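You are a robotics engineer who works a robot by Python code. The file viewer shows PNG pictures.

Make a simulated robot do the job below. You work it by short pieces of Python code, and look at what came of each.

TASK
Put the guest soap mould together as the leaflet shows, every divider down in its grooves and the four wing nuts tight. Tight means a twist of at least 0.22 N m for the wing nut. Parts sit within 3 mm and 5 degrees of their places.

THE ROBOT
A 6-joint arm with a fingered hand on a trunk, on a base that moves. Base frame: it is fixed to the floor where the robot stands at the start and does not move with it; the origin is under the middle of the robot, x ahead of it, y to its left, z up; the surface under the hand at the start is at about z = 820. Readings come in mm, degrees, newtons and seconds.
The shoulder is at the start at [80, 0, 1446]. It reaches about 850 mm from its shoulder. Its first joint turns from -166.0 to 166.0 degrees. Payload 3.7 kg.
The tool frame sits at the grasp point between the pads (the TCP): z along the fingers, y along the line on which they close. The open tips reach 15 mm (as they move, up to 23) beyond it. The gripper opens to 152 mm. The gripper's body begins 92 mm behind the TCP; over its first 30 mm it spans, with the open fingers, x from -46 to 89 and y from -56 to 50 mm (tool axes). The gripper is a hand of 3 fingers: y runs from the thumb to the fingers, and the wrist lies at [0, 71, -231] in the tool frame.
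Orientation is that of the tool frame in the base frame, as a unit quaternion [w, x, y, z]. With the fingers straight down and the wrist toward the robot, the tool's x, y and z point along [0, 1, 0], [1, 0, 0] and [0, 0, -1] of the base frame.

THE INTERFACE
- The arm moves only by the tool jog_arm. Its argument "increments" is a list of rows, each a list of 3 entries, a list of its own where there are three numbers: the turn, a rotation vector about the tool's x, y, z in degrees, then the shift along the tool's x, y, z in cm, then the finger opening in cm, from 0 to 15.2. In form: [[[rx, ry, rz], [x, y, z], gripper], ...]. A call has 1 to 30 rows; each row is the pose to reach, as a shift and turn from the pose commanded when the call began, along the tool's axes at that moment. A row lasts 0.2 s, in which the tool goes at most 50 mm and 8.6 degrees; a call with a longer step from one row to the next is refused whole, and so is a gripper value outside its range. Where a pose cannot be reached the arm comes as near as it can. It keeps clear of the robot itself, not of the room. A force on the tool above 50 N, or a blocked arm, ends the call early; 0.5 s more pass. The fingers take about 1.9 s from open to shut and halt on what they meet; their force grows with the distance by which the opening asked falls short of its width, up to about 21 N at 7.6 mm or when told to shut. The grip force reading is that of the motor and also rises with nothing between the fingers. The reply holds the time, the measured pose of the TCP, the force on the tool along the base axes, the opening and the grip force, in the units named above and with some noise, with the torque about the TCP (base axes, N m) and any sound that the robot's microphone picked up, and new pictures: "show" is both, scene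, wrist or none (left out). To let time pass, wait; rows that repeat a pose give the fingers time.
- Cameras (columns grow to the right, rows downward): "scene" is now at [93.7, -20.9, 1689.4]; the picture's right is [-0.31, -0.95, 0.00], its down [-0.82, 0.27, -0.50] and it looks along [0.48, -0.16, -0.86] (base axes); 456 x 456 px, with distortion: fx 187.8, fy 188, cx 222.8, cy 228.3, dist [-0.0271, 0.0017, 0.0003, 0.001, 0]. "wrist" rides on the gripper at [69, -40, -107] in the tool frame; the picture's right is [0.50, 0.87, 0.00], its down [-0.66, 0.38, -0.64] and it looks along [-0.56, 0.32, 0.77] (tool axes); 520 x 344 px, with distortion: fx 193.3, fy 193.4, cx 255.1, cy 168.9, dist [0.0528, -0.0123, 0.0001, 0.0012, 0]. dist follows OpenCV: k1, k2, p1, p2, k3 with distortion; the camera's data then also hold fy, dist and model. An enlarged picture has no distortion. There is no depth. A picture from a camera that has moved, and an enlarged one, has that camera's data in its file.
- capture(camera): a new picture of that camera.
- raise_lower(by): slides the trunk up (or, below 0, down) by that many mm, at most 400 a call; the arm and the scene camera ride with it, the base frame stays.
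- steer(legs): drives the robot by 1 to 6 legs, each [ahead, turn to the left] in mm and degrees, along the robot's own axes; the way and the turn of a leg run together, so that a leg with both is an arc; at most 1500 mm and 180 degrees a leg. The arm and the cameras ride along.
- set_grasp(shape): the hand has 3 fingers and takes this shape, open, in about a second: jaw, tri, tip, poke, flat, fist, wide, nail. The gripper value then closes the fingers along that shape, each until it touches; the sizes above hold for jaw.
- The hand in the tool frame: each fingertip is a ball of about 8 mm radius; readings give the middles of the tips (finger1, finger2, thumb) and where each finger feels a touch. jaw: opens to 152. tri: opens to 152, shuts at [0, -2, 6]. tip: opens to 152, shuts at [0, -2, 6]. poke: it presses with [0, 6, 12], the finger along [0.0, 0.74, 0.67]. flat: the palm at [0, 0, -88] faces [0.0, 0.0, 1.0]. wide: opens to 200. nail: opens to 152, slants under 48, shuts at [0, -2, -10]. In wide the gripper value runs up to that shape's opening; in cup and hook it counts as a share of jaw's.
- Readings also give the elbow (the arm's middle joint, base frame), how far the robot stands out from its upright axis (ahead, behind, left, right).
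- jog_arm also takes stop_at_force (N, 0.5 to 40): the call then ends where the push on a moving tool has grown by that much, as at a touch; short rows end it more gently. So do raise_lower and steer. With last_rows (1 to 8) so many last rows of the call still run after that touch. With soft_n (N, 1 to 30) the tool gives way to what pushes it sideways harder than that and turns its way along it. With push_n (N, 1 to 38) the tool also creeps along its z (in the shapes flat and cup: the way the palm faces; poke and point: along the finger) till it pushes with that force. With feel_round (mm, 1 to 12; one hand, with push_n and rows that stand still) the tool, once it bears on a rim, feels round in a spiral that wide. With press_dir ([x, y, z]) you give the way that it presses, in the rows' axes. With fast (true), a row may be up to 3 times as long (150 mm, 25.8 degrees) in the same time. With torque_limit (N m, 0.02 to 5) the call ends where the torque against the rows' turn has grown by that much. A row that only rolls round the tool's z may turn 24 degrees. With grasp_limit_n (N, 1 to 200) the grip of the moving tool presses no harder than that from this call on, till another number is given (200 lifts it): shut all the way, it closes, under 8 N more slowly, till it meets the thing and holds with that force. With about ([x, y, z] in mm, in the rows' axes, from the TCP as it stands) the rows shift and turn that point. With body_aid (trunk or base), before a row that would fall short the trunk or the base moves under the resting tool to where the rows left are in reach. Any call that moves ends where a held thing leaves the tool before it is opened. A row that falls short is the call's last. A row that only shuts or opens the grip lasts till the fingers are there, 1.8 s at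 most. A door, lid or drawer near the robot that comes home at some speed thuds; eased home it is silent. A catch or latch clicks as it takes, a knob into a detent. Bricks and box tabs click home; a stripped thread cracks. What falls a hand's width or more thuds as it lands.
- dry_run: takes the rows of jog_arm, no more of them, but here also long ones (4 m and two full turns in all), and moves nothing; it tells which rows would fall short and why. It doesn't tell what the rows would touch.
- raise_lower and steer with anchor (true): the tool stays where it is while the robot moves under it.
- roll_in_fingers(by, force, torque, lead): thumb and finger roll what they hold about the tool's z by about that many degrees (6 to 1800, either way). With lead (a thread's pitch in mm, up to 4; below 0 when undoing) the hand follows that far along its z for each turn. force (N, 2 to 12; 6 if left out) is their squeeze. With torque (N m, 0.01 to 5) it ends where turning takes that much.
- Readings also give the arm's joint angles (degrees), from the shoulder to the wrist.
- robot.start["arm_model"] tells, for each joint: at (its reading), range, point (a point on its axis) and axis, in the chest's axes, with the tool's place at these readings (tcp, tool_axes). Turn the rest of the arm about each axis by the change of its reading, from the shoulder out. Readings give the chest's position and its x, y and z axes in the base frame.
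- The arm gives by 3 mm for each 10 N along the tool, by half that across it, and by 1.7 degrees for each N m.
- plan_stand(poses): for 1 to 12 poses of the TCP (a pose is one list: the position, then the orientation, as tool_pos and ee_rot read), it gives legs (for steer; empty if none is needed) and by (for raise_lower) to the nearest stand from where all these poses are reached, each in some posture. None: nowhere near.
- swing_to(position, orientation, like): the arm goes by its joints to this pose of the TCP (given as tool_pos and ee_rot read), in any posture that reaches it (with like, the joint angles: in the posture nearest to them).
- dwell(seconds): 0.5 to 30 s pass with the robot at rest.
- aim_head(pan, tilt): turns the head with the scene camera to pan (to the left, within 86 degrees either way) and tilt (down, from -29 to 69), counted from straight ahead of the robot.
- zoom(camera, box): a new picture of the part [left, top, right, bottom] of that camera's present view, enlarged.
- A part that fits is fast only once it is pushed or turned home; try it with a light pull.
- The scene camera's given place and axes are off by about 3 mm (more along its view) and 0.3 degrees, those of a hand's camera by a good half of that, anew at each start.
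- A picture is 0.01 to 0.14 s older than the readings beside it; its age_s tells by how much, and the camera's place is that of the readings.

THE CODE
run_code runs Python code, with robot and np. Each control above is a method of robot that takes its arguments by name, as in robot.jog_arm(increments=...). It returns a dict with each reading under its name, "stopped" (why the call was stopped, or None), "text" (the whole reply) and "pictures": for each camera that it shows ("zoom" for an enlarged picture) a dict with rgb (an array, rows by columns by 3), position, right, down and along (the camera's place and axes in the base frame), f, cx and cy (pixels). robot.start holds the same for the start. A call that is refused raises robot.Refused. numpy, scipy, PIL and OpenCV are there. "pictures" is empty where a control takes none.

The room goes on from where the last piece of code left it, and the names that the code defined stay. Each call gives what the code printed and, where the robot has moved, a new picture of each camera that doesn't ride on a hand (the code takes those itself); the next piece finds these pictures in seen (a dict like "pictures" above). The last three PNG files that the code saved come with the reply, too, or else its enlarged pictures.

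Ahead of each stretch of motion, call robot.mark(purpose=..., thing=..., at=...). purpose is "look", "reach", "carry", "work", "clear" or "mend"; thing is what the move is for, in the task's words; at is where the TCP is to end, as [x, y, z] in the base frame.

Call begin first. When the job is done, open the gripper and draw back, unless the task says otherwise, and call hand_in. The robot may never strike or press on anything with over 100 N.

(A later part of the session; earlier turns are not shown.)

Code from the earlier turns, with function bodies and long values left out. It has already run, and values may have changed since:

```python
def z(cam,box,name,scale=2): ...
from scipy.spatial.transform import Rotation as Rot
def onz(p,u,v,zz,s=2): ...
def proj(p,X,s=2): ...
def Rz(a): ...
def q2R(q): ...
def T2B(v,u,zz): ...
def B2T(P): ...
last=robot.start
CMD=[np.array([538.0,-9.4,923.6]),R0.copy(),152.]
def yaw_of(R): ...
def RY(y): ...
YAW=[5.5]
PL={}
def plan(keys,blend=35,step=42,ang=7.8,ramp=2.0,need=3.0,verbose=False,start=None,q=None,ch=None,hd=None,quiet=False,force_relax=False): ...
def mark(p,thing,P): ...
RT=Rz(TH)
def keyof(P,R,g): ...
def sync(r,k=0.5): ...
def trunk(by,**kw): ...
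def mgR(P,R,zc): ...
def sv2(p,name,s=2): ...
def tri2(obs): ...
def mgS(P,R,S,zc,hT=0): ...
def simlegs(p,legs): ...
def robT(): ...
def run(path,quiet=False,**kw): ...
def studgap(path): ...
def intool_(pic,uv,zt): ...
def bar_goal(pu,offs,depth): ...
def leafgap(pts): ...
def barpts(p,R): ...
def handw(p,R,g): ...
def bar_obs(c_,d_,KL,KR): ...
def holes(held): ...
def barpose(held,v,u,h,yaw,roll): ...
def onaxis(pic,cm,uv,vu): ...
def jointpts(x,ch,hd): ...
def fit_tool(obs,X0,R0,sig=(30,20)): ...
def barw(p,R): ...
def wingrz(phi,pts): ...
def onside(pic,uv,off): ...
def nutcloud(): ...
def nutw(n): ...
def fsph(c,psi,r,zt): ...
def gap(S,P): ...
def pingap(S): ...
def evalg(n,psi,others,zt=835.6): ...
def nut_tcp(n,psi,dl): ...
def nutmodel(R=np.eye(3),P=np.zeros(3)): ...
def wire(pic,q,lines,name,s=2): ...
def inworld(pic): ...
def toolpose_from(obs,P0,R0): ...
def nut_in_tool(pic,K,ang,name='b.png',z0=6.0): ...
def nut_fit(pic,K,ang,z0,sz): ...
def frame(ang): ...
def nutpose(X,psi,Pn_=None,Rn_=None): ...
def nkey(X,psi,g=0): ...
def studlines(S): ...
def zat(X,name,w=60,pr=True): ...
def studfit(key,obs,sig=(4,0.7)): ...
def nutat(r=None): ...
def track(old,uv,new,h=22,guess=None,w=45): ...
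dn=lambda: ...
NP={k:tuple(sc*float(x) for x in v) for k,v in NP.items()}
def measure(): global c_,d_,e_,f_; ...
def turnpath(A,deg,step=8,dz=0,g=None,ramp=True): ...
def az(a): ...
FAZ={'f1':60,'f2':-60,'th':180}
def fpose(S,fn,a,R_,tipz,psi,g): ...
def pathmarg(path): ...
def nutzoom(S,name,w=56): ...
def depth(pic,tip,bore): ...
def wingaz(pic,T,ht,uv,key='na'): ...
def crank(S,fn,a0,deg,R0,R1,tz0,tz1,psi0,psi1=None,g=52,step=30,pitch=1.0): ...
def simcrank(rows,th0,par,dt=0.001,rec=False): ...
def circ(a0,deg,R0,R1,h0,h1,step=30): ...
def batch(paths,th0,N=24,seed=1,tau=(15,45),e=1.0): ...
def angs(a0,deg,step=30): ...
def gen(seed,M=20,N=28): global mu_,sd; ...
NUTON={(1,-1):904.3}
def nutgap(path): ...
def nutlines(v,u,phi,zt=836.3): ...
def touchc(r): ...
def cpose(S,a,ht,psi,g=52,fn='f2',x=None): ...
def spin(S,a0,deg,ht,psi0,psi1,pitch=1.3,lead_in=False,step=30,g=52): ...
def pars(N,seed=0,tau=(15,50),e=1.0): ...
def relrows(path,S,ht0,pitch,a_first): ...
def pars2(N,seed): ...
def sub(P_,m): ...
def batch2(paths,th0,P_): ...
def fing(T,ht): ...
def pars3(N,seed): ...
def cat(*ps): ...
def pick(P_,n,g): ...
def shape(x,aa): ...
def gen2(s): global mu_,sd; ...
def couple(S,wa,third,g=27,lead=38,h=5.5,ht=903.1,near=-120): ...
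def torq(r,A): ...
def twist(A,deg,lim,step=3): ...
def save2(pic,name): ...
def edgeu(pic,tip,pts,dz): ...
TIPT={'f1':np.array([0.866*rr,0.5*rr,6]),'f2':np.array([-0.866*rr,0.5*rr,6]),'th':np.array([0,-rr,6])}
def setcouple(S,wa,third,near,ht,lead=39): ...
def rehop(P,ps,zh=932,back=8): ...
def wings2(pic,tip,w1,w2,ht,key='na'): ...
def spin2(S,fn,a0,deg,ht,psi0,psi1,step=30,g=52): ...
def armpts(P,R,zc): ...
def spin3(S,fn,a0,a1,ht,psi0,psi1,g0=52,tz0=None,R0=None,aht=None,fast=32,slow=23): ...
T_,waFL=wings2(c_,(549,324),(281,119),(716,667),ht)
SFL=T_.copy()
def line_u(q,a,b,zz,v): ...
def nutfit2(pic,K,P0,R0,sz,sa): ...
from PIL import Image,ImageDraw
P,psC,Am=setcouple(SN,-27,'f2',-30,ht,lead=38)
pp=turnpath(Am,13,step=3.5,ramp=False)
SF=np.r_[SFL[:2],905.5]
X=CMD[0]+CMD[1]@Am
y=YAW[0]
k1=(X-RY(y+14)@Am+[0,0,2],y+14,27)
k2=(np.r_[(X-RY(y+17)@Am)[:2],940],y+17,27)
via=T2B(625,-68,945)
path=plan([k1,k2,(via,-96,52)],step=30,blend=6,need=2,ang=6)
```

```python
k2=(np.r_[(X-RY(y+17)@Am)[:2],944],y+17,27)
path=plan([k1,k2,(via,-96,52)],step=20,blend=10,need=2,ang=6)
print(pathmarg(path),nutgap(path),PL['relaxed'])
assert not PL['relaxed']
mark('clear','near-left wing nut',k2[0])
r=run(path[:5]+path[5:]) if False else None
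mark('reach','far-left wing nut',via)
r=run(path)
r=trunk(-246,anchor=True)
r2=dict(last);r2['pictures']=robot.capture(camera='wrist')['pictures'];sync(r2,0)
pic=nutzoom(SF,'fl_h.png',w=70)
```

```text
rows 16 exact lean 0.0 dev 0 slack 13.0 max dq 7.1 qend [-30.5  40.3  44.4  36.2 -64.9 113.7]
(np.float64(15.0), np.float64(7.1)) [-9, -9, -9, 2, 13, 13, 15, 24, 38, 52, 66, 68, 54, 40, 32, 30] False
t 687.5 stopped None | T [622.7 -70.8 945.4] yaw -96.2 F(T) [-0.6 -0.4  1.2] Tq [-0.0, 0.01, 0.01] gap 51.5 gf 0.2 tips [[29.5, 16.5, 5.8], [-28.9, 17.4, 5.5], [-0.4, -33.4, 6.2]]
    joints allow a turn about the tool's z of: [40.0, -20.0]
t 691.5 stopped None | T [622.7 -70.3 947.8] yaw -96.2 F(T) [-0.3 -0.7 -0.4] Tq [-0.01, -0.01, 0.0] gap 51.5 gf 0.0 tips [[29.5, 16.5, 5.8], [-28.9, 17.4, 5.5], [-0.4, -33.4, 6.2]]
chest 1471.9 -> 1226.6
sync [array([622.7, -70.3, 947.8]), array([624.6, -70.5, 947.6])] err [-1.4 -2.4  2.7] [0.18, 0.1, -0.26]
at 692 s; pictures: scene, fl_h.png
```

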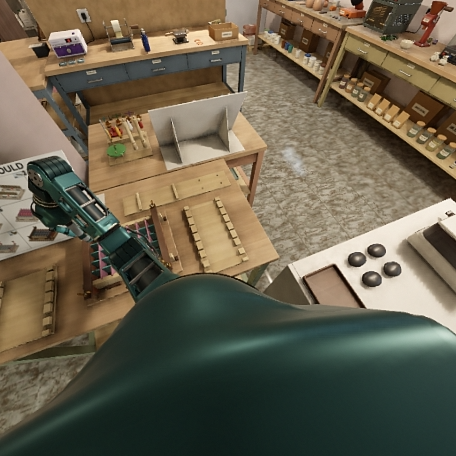

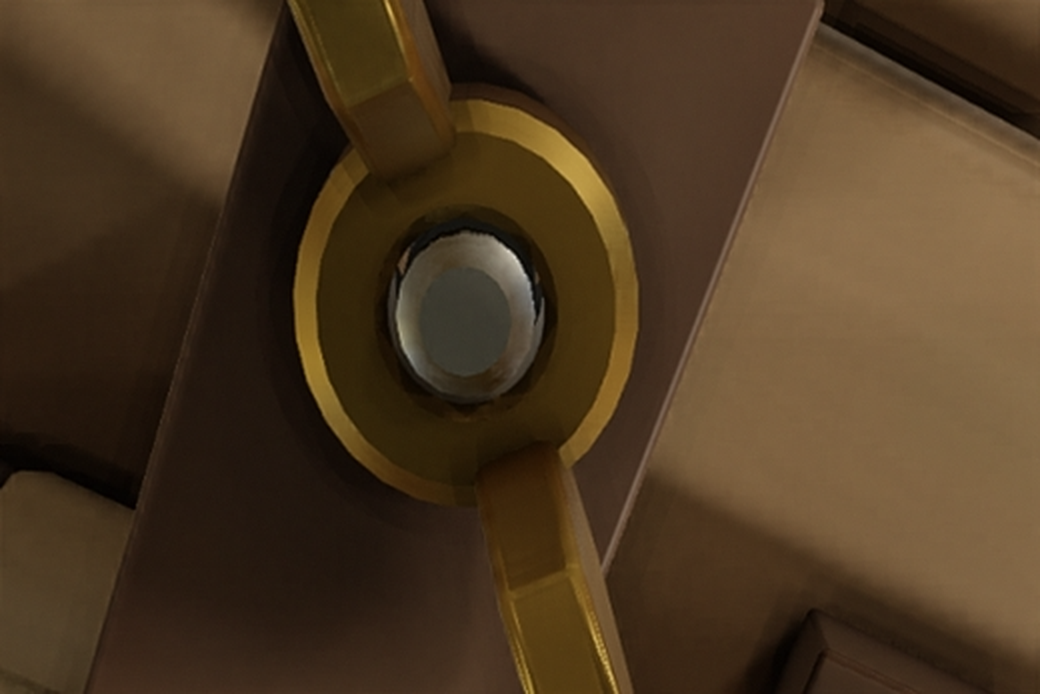

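```python
r2=dict(last);r2['pictures']=robot.capture(camera='wrist')['pictures'];sync(r2,0.9)
q=inworld(pic);T_=onz(q,466,320,905.5);print(T_)
W1=onz(q,372,98,903.4+8.9);W2=onz(q,533,582,903.4+8.9);print(W1-T_,W2-T_,np.degrees(np.arctan2(*(W1-W2)[1::-1])))
print(last['joint angles'],last['chest position'])
```

```text
sync [array([622.7, -70.3, 947.8]), array([624.6, -70.5, 947.6])] err [-1.4 -2.4  2.7] [0.18, 0.1, -0.26]
[677.1 -43.8 905.5]
[6.2 6.5 6.8] [-6.8 -6.1  6.8] 44.377850986723914
[-30.2, 49.4, 0.0, 81.8, 33.6, -103.6, 139.9] [54.5, -374.8, 1226.6]
at 692 s; pictures: none, as the robot has not moved
```

```python
SF=T_.copy();waFL=44.4;htF=903.4
a0=waFL+44
cr,aend=spin2(SF,'th',a0,160,htF,-100,-118,step=13)
p0=cpose(SF,a0,htF,-100,52,'th')
print('leaf',[leafgap(handw(*p)) for p in [p0]+cr]);print('aend',aend)
hov=np.r_[p0[0][:2],933]
path=plan([(np.r_[hov[:2],940]*0.7+CMD[0]*0.3,-99,52),(hov,-100,52)],step=16,blend=10,need=2)
print(pathmarg(path+[p0]+cr),nutgap(path),PL['relaxed'],B2T(hov))
assert not PL['relaxed']
mark('reach','far-left wing nut',p0[0])
r=run(path)
pic=nutzoom(SF,'fl_h.png',w=70);print(proj(inworld(pic),SF))
```

```text
leaf [38, 39, 37, 34, 32, 30, 28, 28, 28, 29, 30, 33, 36, 38, 40]
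aend -71.6
rows 6 exact lean 0.2 dev 0 slack 9.9 max dq 4.5 qend [-29.   55.6  64.4  31.3 -93.1 135.6]
(np.float64(11.9), np.float64(4.5)) [30, 22, 14, 8, 3, 1] False [671.6 -60.9 933. ]
t 693.4 stopped None | T [670.5 -62.3 932.8] yaw -100.4 F(T) [0.3 0.  0.5] Tq [-0.02, 0.02, -0.02] gap 51.5 gf 0.1 tips [[29.5, 16.5, 5.8], [-28.9, 17.4, 5.5], [-0.4, -33.4, 6.2]]
    joints allow a turn about the tool's z of: [40.0, -50.0]
[[536.9 327.4]]
at 693 s; pictures: scene, fl_h.png
```

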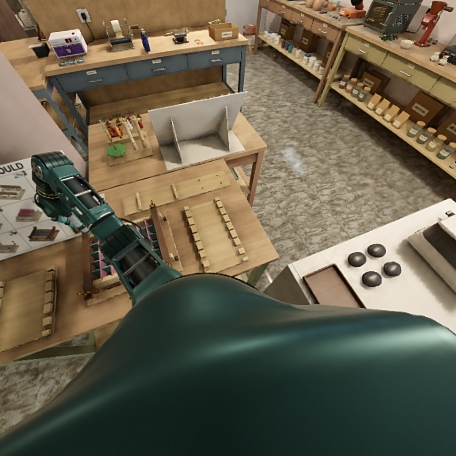

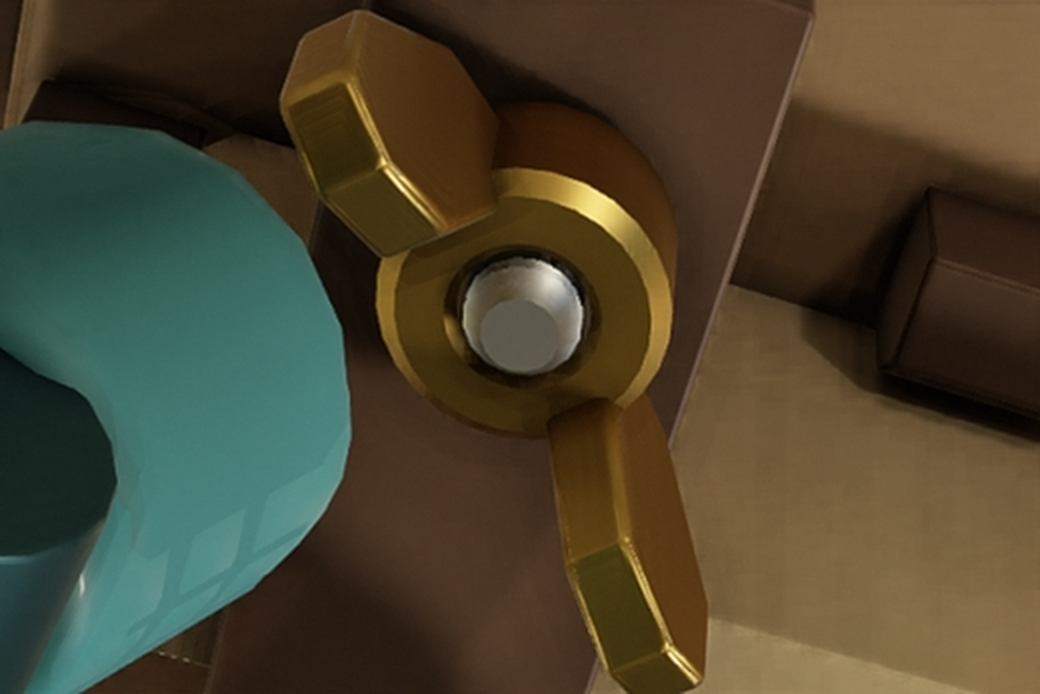

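```python
T_,hz=depth(pic,(519,336),(523,314))
SF=np.r_[0.7*T_[:2]+0.3*SF[:2],905.5];print(SF)
p0=cpose(SF,a0,htF,-100,52,'th')
path=plan([(p0[0],-100,52)],step=6,need=2)
mark('reach','far-left wing nut',p0[0])
r=run(path,stop_at_force=4)
assert not r['stopped']
cr,aend=spin2(SF,'th',a0,160,htF,-100,-118,step=12)
PL['slack']=0
mark('work','far-left wing nut',cr[-1][0])
r=run(cr,stop_at_force=12)
Rr=q2R(r['ee_rot']);Xs=Rr.T@(T2B(*SF)-np.array(r['tool_pos']));print('torque about stud',torq(r,Xs))
tc=B2T(np.array(r['tool_pos'])+Rr@np.array(r['fingertips'][2]))-SF;print('thumb',tc,np.degrees(np.arctan2(tc[1],tc[0])))
if r['touch'][2] is not None:
    n_=B2T(Rr@(np.array(r['touch'][2])-np.array(r['fingertips'][2])));print('normal az',np.degrees(np.arctan2(n_[1],n_[0])))
print(r['chest position'],B2T(CMD[0]),YAW)
pic=nutzoom(SF,'fl_h.png',w=70)
```

```text
stud at [676.3, -43.12, 905.5] stud tip above hub top 2.40 side miss 0.01
[676.5 -43.3 905.5]
rows 5 exact lean 0.0 dev 0 slack 20.0 max dq 0.6 qend [-29.1  54.3  63.6  31.2 -91.2 134.5]
t 694.9 stopped None | T [669.3 -63.  915.5] yaw -100.4 F(T) [-1.1 -0.1  0.1] Tq [0.04, 0.0, 0.02] gap 51.6 gf 0.0 tips [[29.5, 16.5, 5.8], [-28.9, 17.4, 5.5], [-0.4, -33.4, 6.2]]
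    joints allow a turn about the tool's z of: [40.0, -50.0]
t 698.4 stopped None | T [669.3 -85.5 914.6] yaw -118.5 F(T) [ 7.7  9.1 -1.1] Tq [0.05, -0.04, -0.12] gap 52.6 gf 0.0 tips [[29.5, 16.5, 5.8], [-28.9, 17.4, 5.5], [-0.4, -37.3, 7.1]]
    touch: [-, -, [-4.7, -33.5, 7.1]] | joints allow a turn about the tool's z of: [20.0, -80.0]
torque about stud 0.13772135941623775
thumb [10.3 -9.2  2.4] -41.853516351580254
normal az -167.00287621180135
[56.3, -373.4, 1227.3] [665.9 -89.5 915.2] [np.float64(-117.99999999999999)]
at 699 s; pictures: scene, fl_h.png
```

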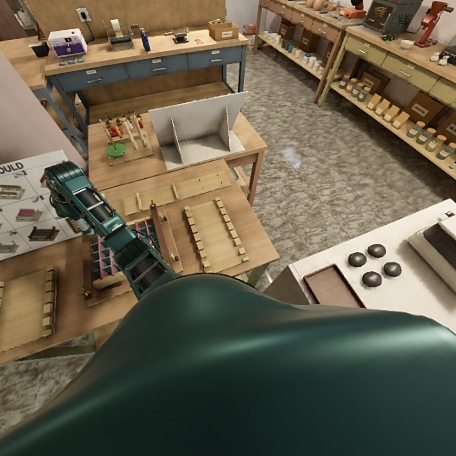

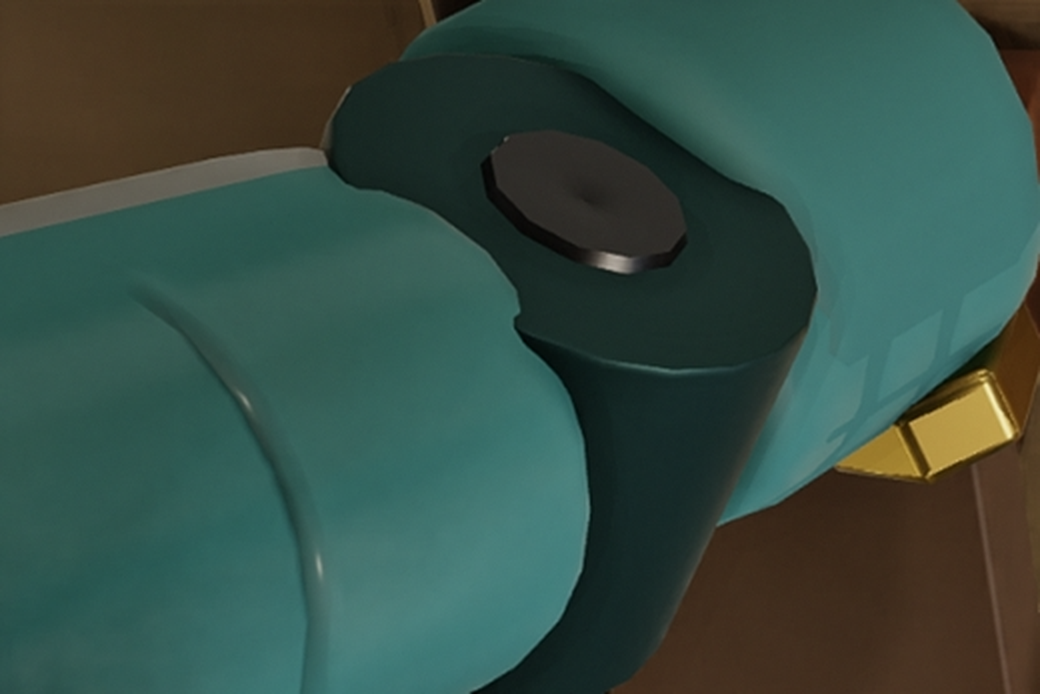

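```python
def tiltR(ps,third,tau):
    # lean about the line of the two working tips, the idle finger rising
    d=RT@az(ps+FAZ[third]);ax=np.cross(d,[0,0,1.])
    return Rot.from_rotvec(np.radians(tau)*ax).as_matrix()@RY(ps)
Am1=np.mean([v for k,v in TIPT.items() if k!='f1'],0)
Rt=tiltR(-60,'f1',10);print([B2T(Rt@(v-Am1)).round(1) for v in TIPT.values()],B2T(Rt@np.array([0,71,-231.])))
Sg=np.array([674.5,-45.5])
for tau in (0,8,14,20,26):
    row=[]
    for ps in range(5,-116,-10):
        R_=tiltR(ps,'f1',tau);P_=T2B(Sg[0],Sg[1],908.7)-R_@Am1
        m=mgR(B2T(P_),R_,1227);row.append('%d:%s/%d'%(ps,m if m=='far' else '%d,%d'%m,leafgap(handw(P_,R_,27))))
    print(tau,' '.join(row))
```

```text
[array([32.1, -0. ,  5.7]), array([  0. , -18.8,   0. ]), array([-0. , 18.8, -0. ])] [ -5.2 -61.5 233.7]
0 5:far/43 -5:far/41 -15:far/31 -25:far/23 -35:far/17 -45:far/13 -55:far/11 -65:far/11 -75:17,36/13 -85:23,47/17 -95:25,54/24 -105:27,60/28 -115:24,65/27
8 5:far/44 -5:far/50 -15:far/42 -25:far/34 -35:far/29 -45:11,30/25 -55:12,41/23 -65:15,48/23 -75:18,54/25 -85:21,59/29 -95:24,62/35 -105:27,65/42 -115:24,66/39
14 5:far/45 -5:far/51 -15:-5,13/49 -25:3,34/43 -35:4,44/38 -45:7,50/34 -55:11,56/32 -65:14,60/32 -75:18,63/34 -85:21,65/38 -95:24,67/43 -105:26,67/50 -115:25,67/47
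20 5:far/46 -5:-3,35/51 -15:-2,45/52 -25:0,52/49 -35:3,58/47 -45:7,63/44 -55:10,66/42 -65:14,69/42 -75:18,70/44 -85:21,71/47 -95:24,70/49 -105:27,69/52 -115:26,67/51
26 5:-6,40/46 -5:-5,50/51 -15:-3,58/53 -25:0,64/51 -35:3,69/49 -45:7,72/48 -55:11,75/47 -65:15,76/47 -75:19,76/48 -85:22,75/49 -95:25,73/51 -105:27,70/53 -115:26,66/51
at 699 s; pictures: none, as the robot has not moved
```

```python
P,psC,Am=setcouple(np.r_[Sg,905.5],-75,'f2',-70,htF-0.3,lead=37)
k0=fpose(SF,'th',-35,17,htF+8,-116,52)
k1=fpose(SF,'th',-28,17,933-6,-112,50)
path=plan([(k0[0],-116,52),(k1[0],-112,50),(np.r_[P[:2],932],psC,27)],step=9,blend=5,need=2)
print(psC,pathmarg(path),[leafgap(handw(*p)) for p in path],nutgap(path),PL['relaxed'])
assert not PL['relaxed'] and min(leafgap(handw(*p)) for p in path)>15
mark('reach','far-left wing nut',P)
r=run(path)
r2=dict(last);r2['pictures']=robot.capture(camera='wrist')['pictures'];sync(r2,0)
pic=z('wrist',[205,100,305,175],'fl_h.png');print(proj(inworld(pic),SF))
```

```text
rows 11 exact lean 0.0 dev 0 slack 10.3 max dq 6.7 qend [ -28.4   63.7   46.1   41.1 -102.7  105.6]
-68.0 (np.float64(12.3), np.float64(6.7)) [39, 35, 35, 38, 42, 46, 38, 34, 34, 35, 35] [-9, -9, -7, 0, 1, 1, 1, 1, 1, 0, 0] False
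t 701.3 stopped None | T [667.2 -54.4 930.7] yaw -68.4 F(T) [-0.7  0.3 -0.1] Tq [0.0, 0.0, 0.02] gap 25.1 gf 0.1 tips [[18.2, 10.6, 5.9], [-17.4, 10.3, 5.6], [-0.3, -19.9, 5.6]]
    joints allow a turn about the tool's z of: [70.0, -10.0]
sync [array([667.2, -54.4, 930.7]), array([669.7, -54.3, 930.2])] err [ 0.6 -0.3 -1.6] [-0.26, 0.22, -0.39]
[[525.2 192. ]]
at 701 s; pictures: scene, fl_h.png
```

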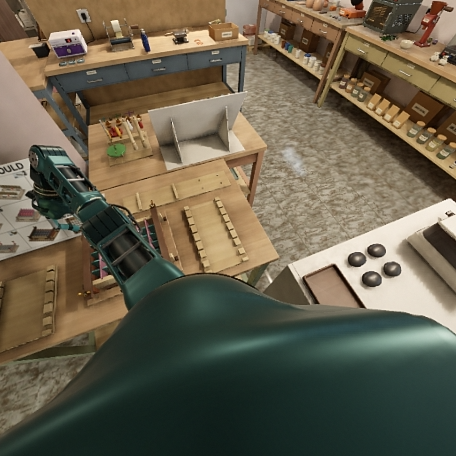

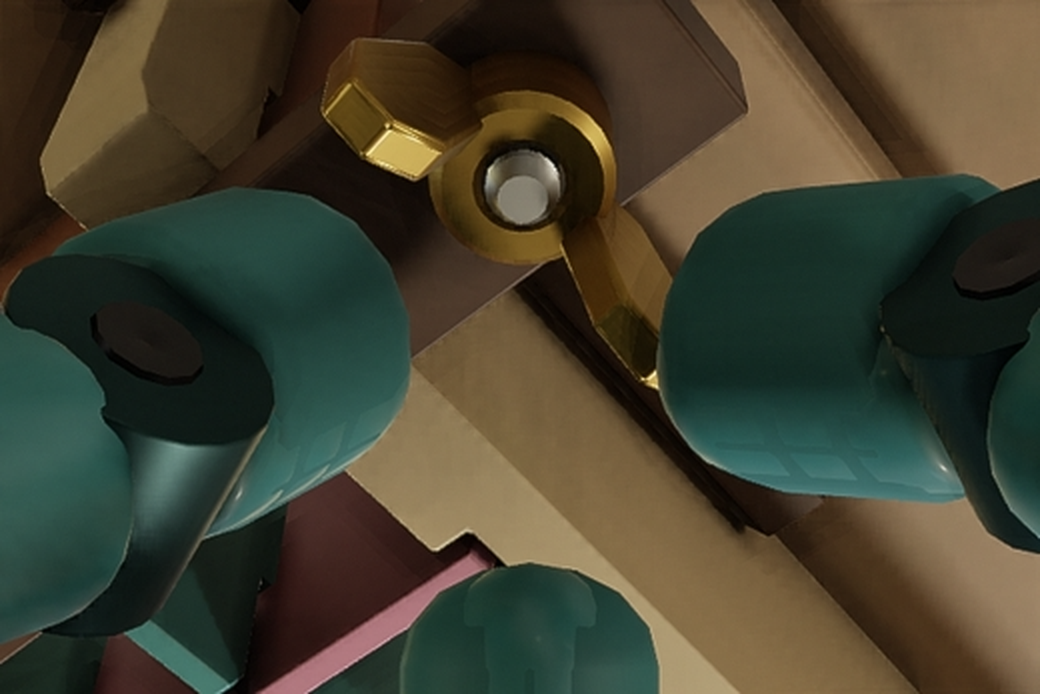

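```python
T_,hz=depth(pic,(520,200),(522,184))
T_,wa=wings2(pic,(520,200),(372,140),(647,382),htF-0.3)
q=inworld(pic)
im=Image.fromarray(pic['rgb']).resize((pic['rgb'].shape[1]*2,pic['rgb'].shape[0]*2));d=ImageDraw.Draw(im)
for wa_,col in ((wa,'red'),):
    for sgn in (1,-1):
        pts=[np.r_[T_[:2],903.1]+sgn*NP[k][0]*az(wa_)+[0,0,NP[k][2]] for k in ('nl','no','na','ni')]
        uv=proj(q,np.array(pts));d.line([tuple(x) for x in uv],fill=col,width=2)
im.save('ov.png')
```

```text
stud at [675.79, -43.63, 905.5] stud tip above hub top 2.81 side miss 0.16
stud [675.8 -43.6 905.5] wing az 97.6 span 29.0
at 701 s; pictures: ov.png
```

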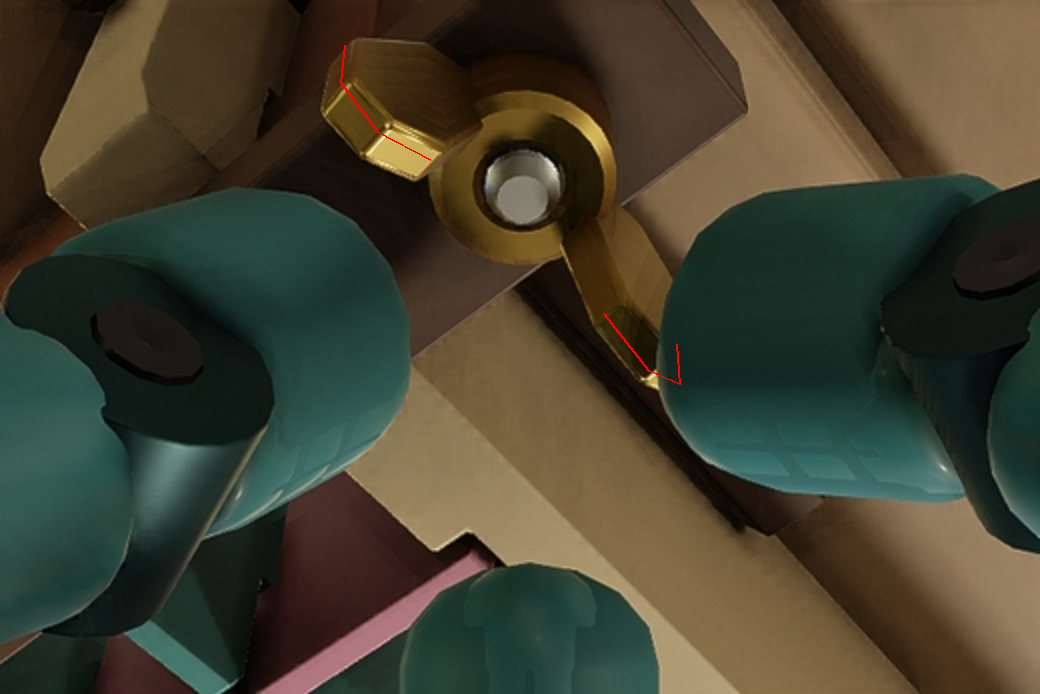

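```python
SF=np.array([675.8,-43.6,905.5]);htF=903.0
P,psC,Am=setcouple(SF,-82.4,'f2',-70,htF,lead=39)
path=plan([(np.r_[P[:2],928.5],psC,27),(P,psC,27)],step=5,blend=2,need=2)
print(psC,B2T(P),pathmarg(path),PL['relaxed'])
assert not PL['relaxed']
mark('reach','far-left wing nut',P)
r=run(path,stop_at_force=4)
assert not r['stopped'] and np.linalg.norm(r['wrist_force'])<2.5
pp=turnpath(Am,psC+137,step=3.5,ramp=False);print(pathmarg(pp),min(leafgap(handw(*p)) for p in pp))
assert pathmarg(pp)[0]>1
mark('work','far-left wing nut',pp[-1][0])
r=twist(Am,psC+137,0.34,step=3.5)
pic=z('wrist',[205,100,305,175],'fl_h.png')
```

```text
rows 6 exact lean 0.0 dev 0 slack 11.9 max dq 3.3 qend [-28.8  61.9  45.9  39.8 -97.8 108.6]
-73.4 [668.3 -51.5 914.5] (np.float64(13.9), np.float64(3.3)) False
t 702.8 stopped None | T [668.1 -51.9 913.1] yaw -73.6 F(T) [ 0.7 -0.9 -0.3] Tq [0.02, -0.03, 0.02] gap 28.0 gf 0.1 tips [[18.5, 11.5, 6.3], [-18.8, 11.2, 5.9], [0.2, -22.5, 5.9]]
    joints allow a turn about the tool's z of: [60.0, -20.0]
(np.float64(1.0), np.float64(3.5)) 28
Traceback (most recent call last):
  File "code359", line 10, in <module>
    assert pathmarg(pp)[0]>1
           ^^^^^^^^^^^^^^^^^
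AssertionError
at 703 s; pictures: scene
```

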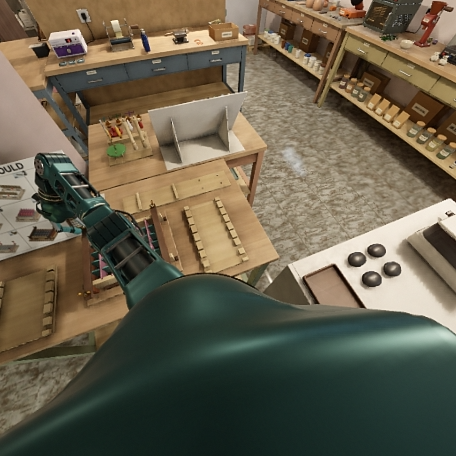

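```python
pp=turnpath(Am,psC+135,step=3.5,ramp=False);print(pathmarg(pp))
mark('work','far-left wing nut',pp[-1][0])
r=twist(Am,psC+135,0.34,step=3.5)
pic=z('wrist',[205,100,305,175],'fl_h.png')
```

```text
(np.float64(2.9), np.float64(3.5))
t 707.8 stopped None | T [665.6 -42.5 914.6] yaw -134.7 F(T) [ 2.  -1.3 -1.4] Tq [0.04, -0.06, 0.23] gap 27.4 gf 0.0 tips [[18.5, 11.5, 6.3], [-18.8, 11.2, 5.9], [0.2, -22.5, 5.9]]
    touch: [[14.3, 11.2, 5.8], -, [2.8, -23.4, 1.8]] | joints allow a turn about the tool's z of: [0.0, -80.0]
turned 61.6, torque about the stud 0.238
at 708 s; pictures: scene, fl_h.png
```

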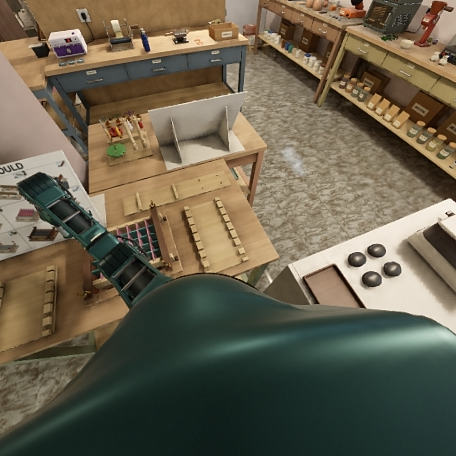

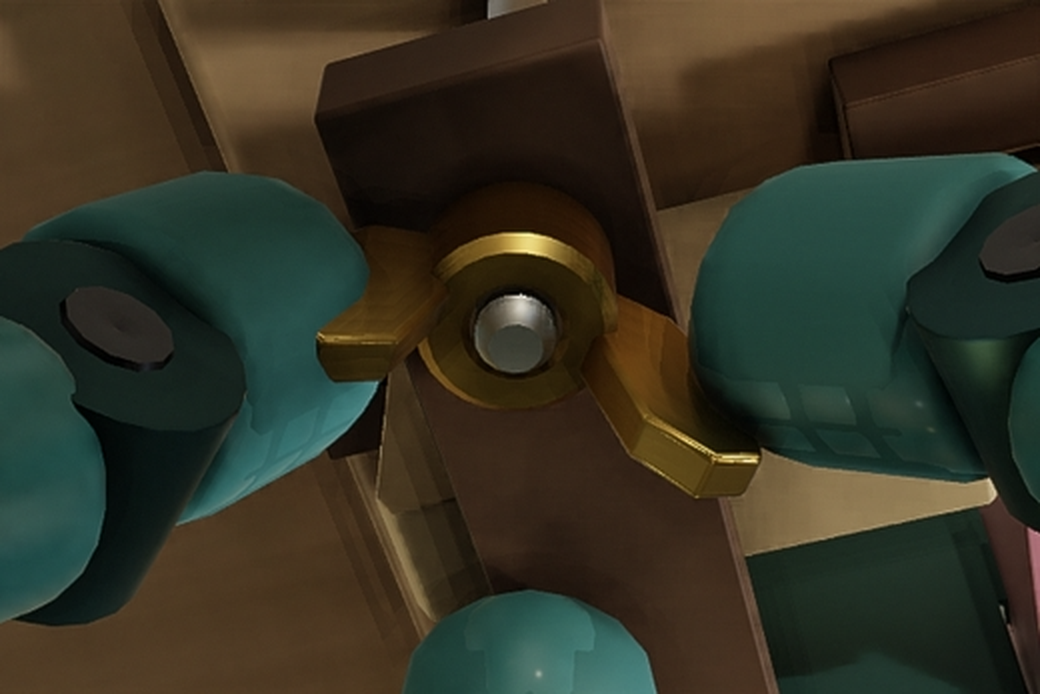

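```python
T_,wa=wings2(pic,(514,345),(326,359),(706,476),htF-0.1)
wa2=(wa+180)%180-180;print(wa2)
Am_old=Am.copy()
ps2=wa2+38+90-FAZ['f1'];print(ps2)
R2=tiltR(ps2,'f1',8);P2=T2B(SF[0],SF[1],htF+5.3)-R2@Am1
X=CMD[0]+CMD[1]@Am_old;y=YAW[0];print(y)
k1=(X-RY(y+14)@Am_old+[0,0,3],y+14,27);k2=(np.r_[(X-RY(y+20)@Am_old)[:2],933],y+20,27)
k3=keyof(P2+[0,0,18.5],R2,27);print(k3)
path=plan([k1,k2,k3],step=9,blend=5,need=2)
print(pathmarg(path),[leafgap(handw(*p)) for p in path],nutgap(path),PL['relaxed'])
for p in path: print([B2T(p[0]+p[1]@v).round(1).tolist() for v in TIPT.values()],round(yaw_of(p[1])))
```

```text
stud [675.5 -42.9 905.5] wing az 55.0 span 27.9
-125.00226903497995
-57.002269034979946
-135.0
(array([ 678.4, -108.6,  934.3]), np.float64(-57.00226903497995), 27, (np.float64(-0.3492716141593991), np.float64(-7.992371947021889)))
rows 13 exact lean 8.0 dev 0 slack 2.7 max dq 7.8 qend [ -30.1   66.3   41.1   37.4 -101.9   91.5]
(np.float64(4.7), np.float64(7.8)) [42, 42, 44, 48, 51, 51, 45, 40, 37, 34, 32, 31, 31] [-9, -9, -9, -1, 1, 2, 3, 2, 1, 1, 1, 1, 1] False
[[671.6, -61.9, 908.9], [644.1, -36.2, 908.9], [680.1, -25.3, 908.9]] -133
[[673.4, -62.2, 910.1], [643.6, -39.4, 910.1], [678.3, -25.0, 910.1]] -128
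[[675.8, -62.4, 914.5], [643.3, -43.5, 914.5], [675.9, -24.8, 914.5]] -120
[[677.1, -62.3, 923.2], [643.4, -45.7, 923.1], [674.7, -24.8, 923.2]] -116
[[681.6, -60.7, 926.8], [646.1, -48.5, 926.3], [674.4, -23.8, 926.7]] -109
[[686.3, -58.6, 927.8], [649.5, -51.1, 926.6], [674.3, -22.9, 927.5]] -101
[[690.7, -56.2, 928.3], [653.3, -53.5, 926.5], [674.3, -22.4, 927.6]] -94
[[694.9, -53.5, 928.9], [657.4, -55.7, 926.3], [674.3, -22.1, 927.6]] -87
[[698.7, -50.8, 929.5], [661.9, -57.8, 926.3], [674.2, -22.3, 927.5]] -79
[[702.2, -47.9, 930.1], [666.6, -59.6, 926.4], [674.3, -22.8, 927.4]] -72
[[705.3, -44.9, 930.8], [671.6, -61.1, 926.5], [674.5, -23.7, 927.1]] -65
[[707.3, -42.7, 931.2], [675.5, -62.1, 926.7], [674.7, -24.5, 926.9]] -59
[[708.0, -41.9, 931.3], [676.8, -62.4, 926.8], [674.8, -24.8, 926.8]] -57
at 708 s; pictures: none, as the robot has not moved
```

```python
mark('reach','far-left wing nut',P2)
r=run(path)
pic=z('wrist',[205,100,305,175],'fl_h.png');print(proj(inworld(pic),SF),B2T(CMD[0]))
```

```text
t 710.8 stopped None | T [685.4 -44.8 933.9] yaw -57.5 F(T) [-0.2  0.5  0.8] Tq [0.0, 0.0, 0.01] gap 27.1 gf 0.0 tips [[17.9, 11.2, 6.5], [-18.8, 11.2, 5.9], [0.2, -22.5, 5.9]]
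    joints allow a turn about the tool's z of: [80.0, -10.0]
[[383.7 409.3]] [685.7 -43.1 934.3]
at 711 s; pictures: scene, fl_h.png
```

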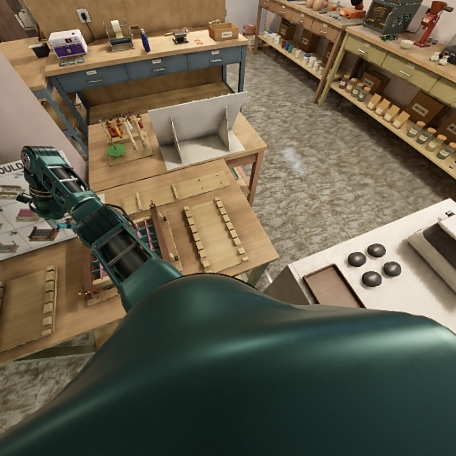

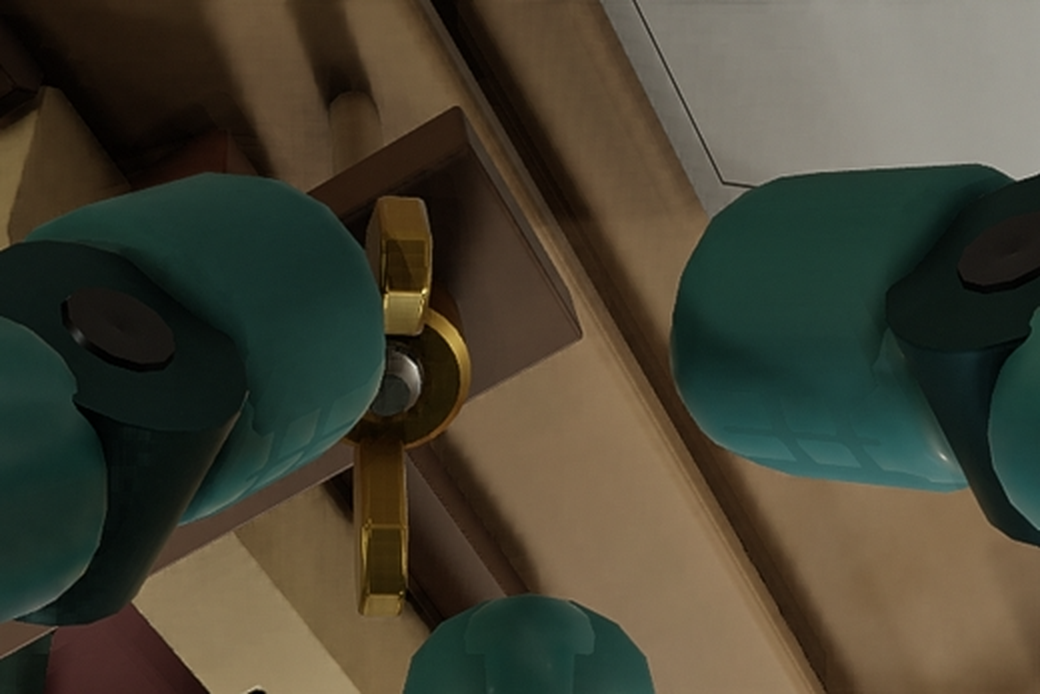

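```python
T_,wa=wings2(pic,(390,393),(405,291),(383,594),htF-0.1)
wa2=(wa+180)%180-180
S2=0.5*T_+0.5*SF;print(S2,wa2)
ps2=wa2+38+30
if abs(ps2+57)<2: ps2=-57.
R2=tiltR(ps2,'f1',8);P2=T2B(S2[0],S2[1],htF+5.5)-R2@Am1
path=plan([keyof(P2+[0,0,14],R2,27),keyof(P2,R2,27)],step=5,blend=2,need=2)
print(ps2,pathmarg(path),min(leafgap(handw(*p)) for p in path),PL['relaxed'])
assert not PL['relaxed']
mark('reach','far-left wing nut',P2)
r=run(path,stop_at_force=4)
pp=turnpath(Am1,62,step=3.5,ramp=False);print(pathmarg(pp),min(leafgap(handw(*p)) for p in pp))
pic=z('wrist',[205,100,305,175],'fl_h.png')
```

```text
stud [677.1 -42.5 905.5] wing az 56.8 span 28.6
[676.4 -43.  905.5] -123.21629981463241
rows 6 exact lean 8.0 dev 0 slack 11.5 max dq 0.7 qend [-30.   65.8  38.2  37.  -99.2  89.4]
-57.0 (np.float64(13.5), np.float64(0.7)) 21 False
t 712.4 stopped None | T [686.4 -43.4 913.3] yaw -57.6 F(T) [-0.7  0.  -0.1] Tq [-0.04, -0.01, 0.0] gap 27.1 gf 0.0 tips [[17.9, 11.2, 6.5], [-18.8, 11.2, 5.9], [0.2, -22.5, 5.9]]
    joints allow a turn about the tool's z of: [80.0, -10.0]
(np.float64(16.4), np.float64(3.7)) 21
at 712 s; pictures: scene, fl_h.png
```

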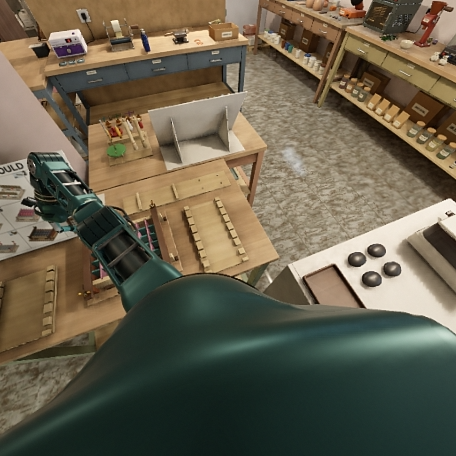

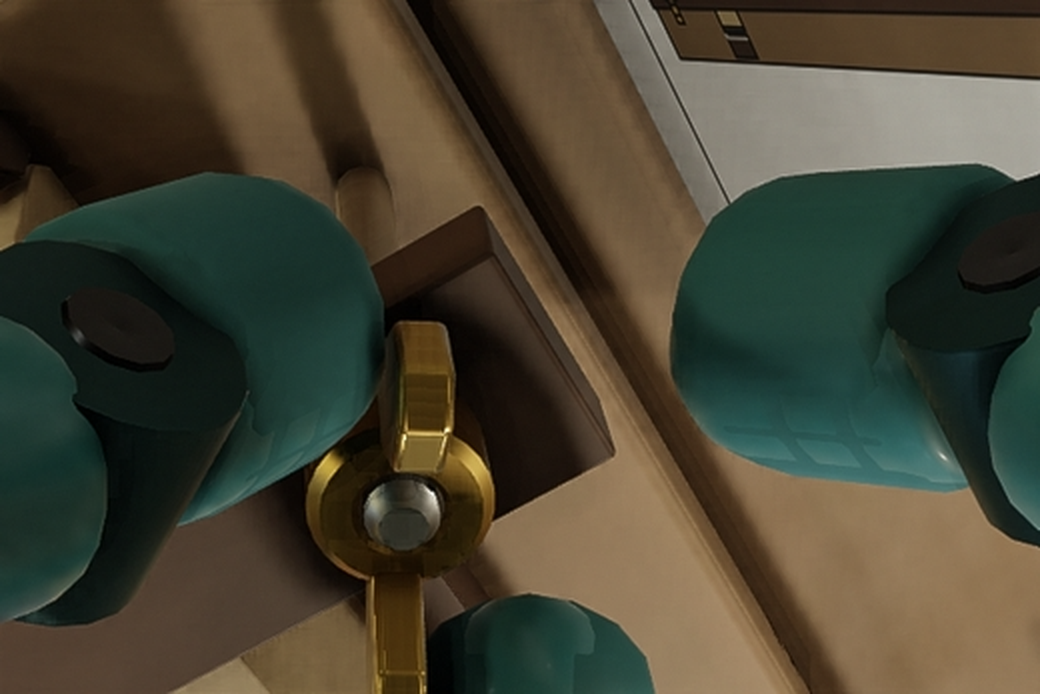

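```python
mark('work','far-left wing nut',turnpath(Am1,60,ramp=False)[-1][0])
r=twist(Am1,60,0.36,step=3.3)
pic=z('wrist',[205,115,305,190],'fl_h.png')
```

```text
t 718.1 stopped stopped in row 18: the torque grew by the amount asked; the commanded pose is now the measured one | T [682.3 -50.3 915.5] yaw -109.9 F(T) [-0.3  0.6 -0.2] Tq [0.01, 0.08, 0.27] gap 26.0 gf 0.1 tips [[17.9, 11.2, 6.5], [-18.8, 11.2, 5.9], [0.2, -21.1, 6.2]]
    touch: [-, [-21.6, 7.2, 5.9], [2.9, -17.2, 6.9]] | joints allow a turn about the tool's z of: [30.0, -50.0] | stopped in row 18: the torque grew by the amount asked; the commanded pose is now the measured one
turned 52.6, torque about the stud 0.272
at 718 s; pictures: scene, fl_h.png
```

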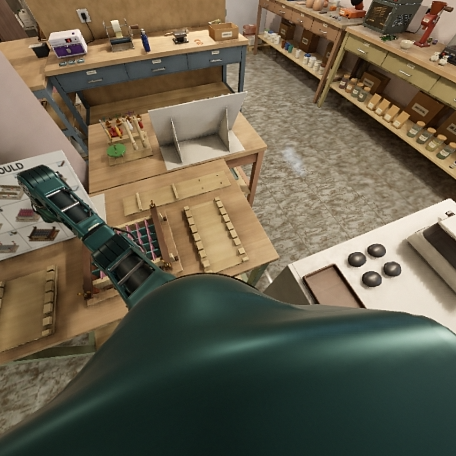

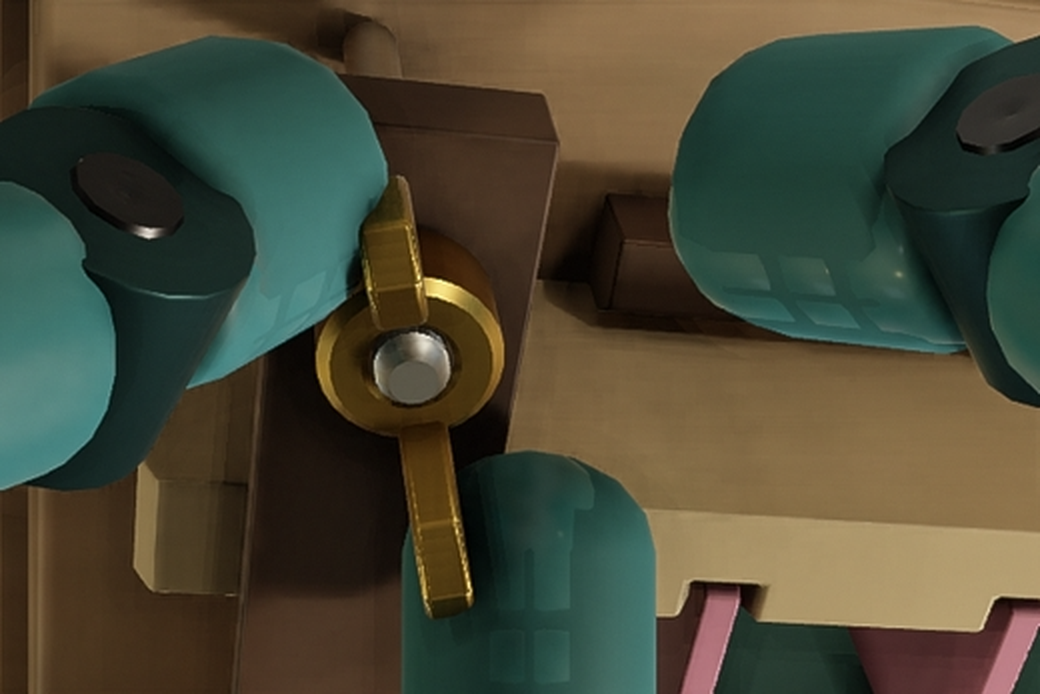

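```python
T_,wa=wings2(pic,(412,381),(394,262),(446,597),htF-0.2)
T_,hz=depth(pic,(412,381),(411,361))
print(last['joint angles'],YAW,B2T(CMD[0]))
```

```text
stud [676.7 -44.1 905.5] wing az 15.6 span 30.5
stud at [676.72, -44.14, 905.5] stud tip above hub top 2.98 side miss 0.13
[-33.7, 54.3, 0.0, 63.9, 17.6, -85.8, 141.9] [np.float64(-109.85949705506917)] [682.8 -50.6 916. ]
at 718 s; pictures: none, as the robot has not moved
```

```python
X=CMD[0]+CMD[1]@Am1;Rc=CMD[1].copy()
Ra=Rz(13)@Rc;Rb=Rz(17)@Rc
k1=keyof(X-Ra@Am1+[0,0,2],Ra,27);k2=keyof(X-Rb@Am1+[0,0,30],Rb,27)
out=T2B(625,-135,1010)
path=plan([k1,k2,(out,-93,130)],step=20,blend=10,need=2,ang=6)
print(pathmarg(path),[leafgap(handw(*p)) for p in path],nutgap(path),PL['relaxed'])
for p in path: print(B2T(p[0]).round(1),round(yaw_of(p[1]),1),round(p[2]))
assert not PL['relaxed'] and min(leafgap(handw(*p)) for p in path)>15 and min(nutgap(path)[5:])>5
mark('clear','far-left wing nut',out)
r=run(path)
pw=robot.capture(camera='wrist')['pictures']['wrist']
Image.fromarray(pw['rgb']).resize((1560,1032),Image.LANCZOS).save('final_w.png')
```

```text
!! END OUT OF REACH 0.0032480278550386594 [ -23.1   53.5   89.3   41.6 -117.2  141.4]
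rows 12 exact lean 8.0 dev 0 slack -99.0 max dq 5.4 qend [ -23.1   53.5   89.3   41.6 -117.2  141.4]
(np.float64(-2.2), np.float64(5.4)) [39, 40, 37, 42, 50, 61, 74, 88, 104, 119, 129, 132] [-9, -9, -8, 2, 18, 28, 37, 48, 59, 72, 82, 85] False
[683.  -50.4 916.2] -108.5 27
[683.5 -49.9 916.8] -104.2 27
[684.2 -49.2 919.6] -98.6 27
[684.6 -48.6 935.1] -94.4 27
[680.  -55.3 951. ] -92.9 35
[670.9 -68.6 960.9] -92.8 51
[661.7 -81.8 970.7] -92.9 67
[652.5 -95.1 980.5] -92.9 83
[ 643.3 -108.4  990.3] -92.9 98
[ 634.2 -121.7 1000.2] -92.9 114
[ 627.3 -131.7 1007.5] -93.0 126
[ 625. -135. 1010.] -93.0 130
Traceback (most recent call last):
  File "code366", line 10, in <module>
    r=run(path)
  File "code172", line 3, in run
    assert PL.get('slack',0)>-3,'plan not feasible'
           ^^^^^^^^^^^^^^^^^^^^
AssertionError: plan not feasible
at 718 s; pictures: none, as the robot has not moved
```

```python
for v,u,zz,ps in [(640,-115,985,-100),(640,-115,995,-105),(635,-125,990,-105),(645,-120,1000,-105),(630,-120,985,-105)]:
    print(v,u,zz,ps,mgR(np.array([v,u,zz],float),RY(ps),1227),leafgap(handw(T2B(v,u,zz),RY(ps),120)))
out=T2B(640,-115,992)
path=plan([k1,k2,(out,-97,120)],step=20,blend=10,need=2,ang=6)
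print(pathmarg(path),[leafgap(handw(*p)) for p in path],nutgap(path),PL['relaxed'])
assert PL['slack']>=0 and not PL['relaxed'] and min(leafgap(handw(*p)) for p in path)>15 and min(nutgap(path)[5:])>5
mark('clear','far-left wing nut',out)
r=run(path)
pw=robot.capture(camera='wrist')['pictures']['wrist']
Image.fromarray(pw['rgb']).resize((1560,1032),Image.LANCZOS).save('final_w.png')
```

```text
640 -115 985 -100 (5, 84) 102
640 -115 995 -105 (5, 86) 106
635 -125 990 -105 (4, 89) 109
645 -120 1000 -105 (5, 85) 105
630 -120 985 -105 (5, 90) 110
rows 11 exact lean 8.0 dev 0 slack 2.3 max dq 5.2 qend [ -24.9   53.6   83.9   36.9 -110.7  140.8]
(np.float64(4.3), np.float64(5.2)) [39, 40, 37, 42, 49, 58, 70, 84, 97, 105, 107] [-9, -9, -8, 1, 17, 25, 34, 43, 52, 59, 61] False
t 720.8 stopped None | T [ 640.2 -115.   990.5] yaw -97.5 F(T) [-0.7  0.1  0. ] Tq [-0.01, -0.0, -0.01] gap 94.9 gf 0.1 tips [[47.8, 27.4, 7.0], [-47.3, 26.6, 7.5], [0.9, -55.7, 6.7]]
    joints allow a turn about the tool's z of: [40.0, -10.0]
at 721 s; pictures: scene, final_w.png
```

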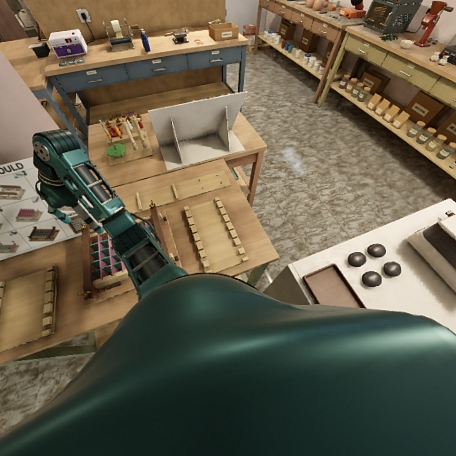

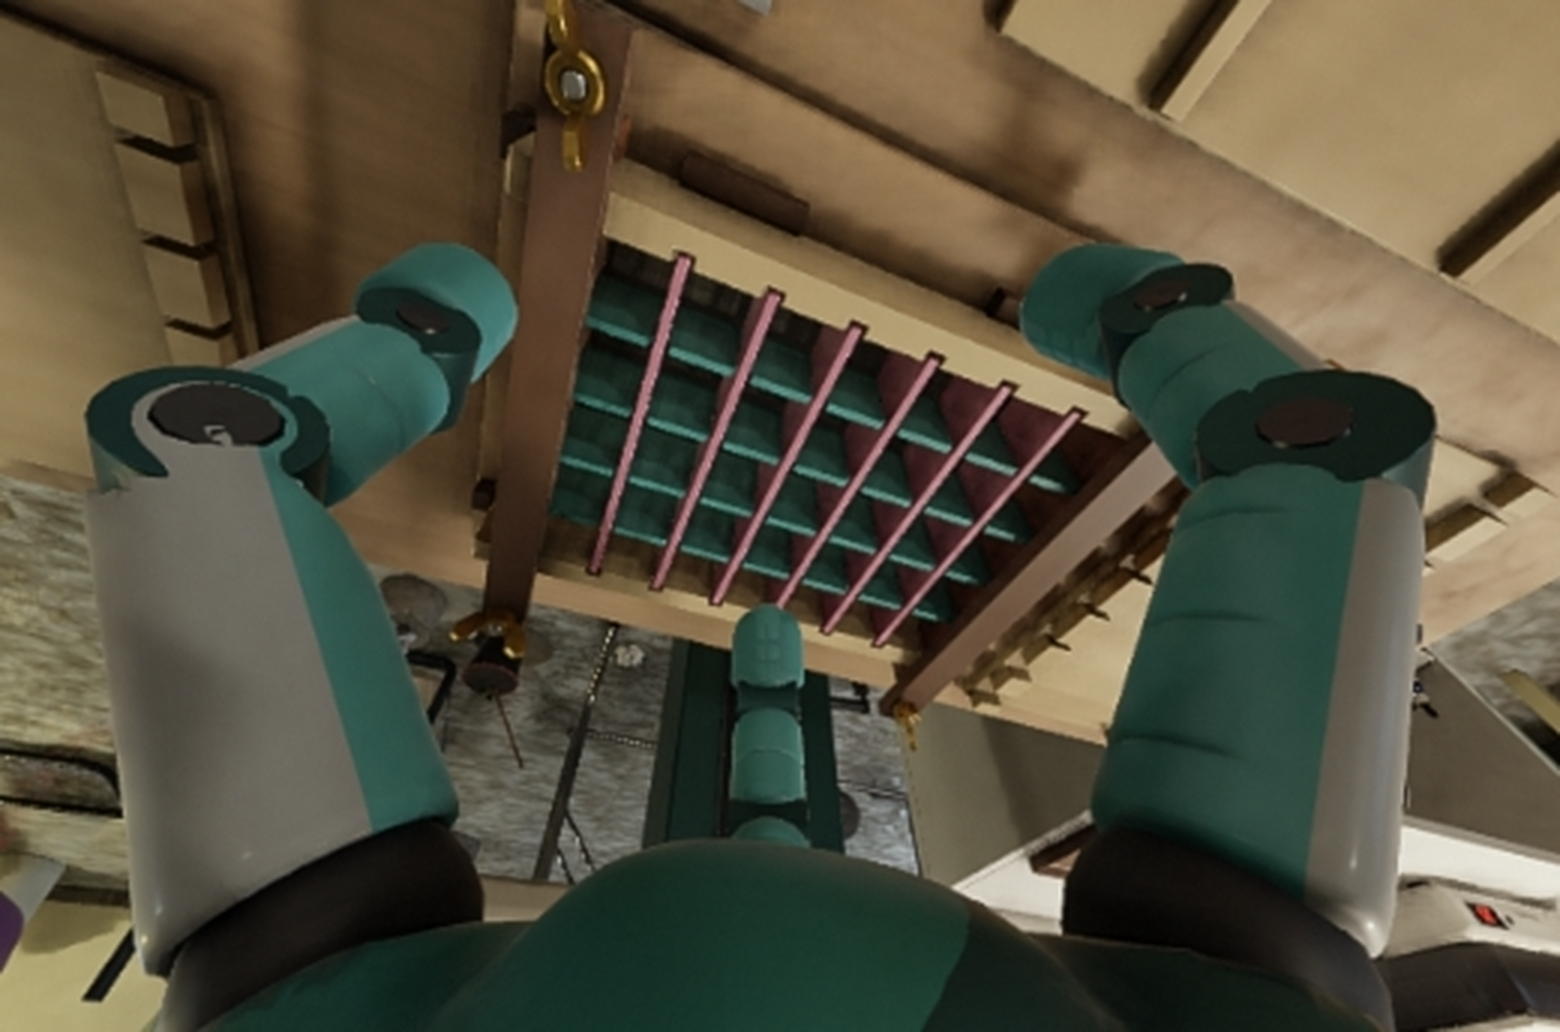

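```python
p1=z('wrist',[190,60,300,133],'f1.png');p2=z('wrist',[280,100,400,180],'f2.png');p3=z('wrist',[140,150,330,260],'f3.png')
```

```text
at 721 s; pictures: f1.png, f2.png, f3.png
```

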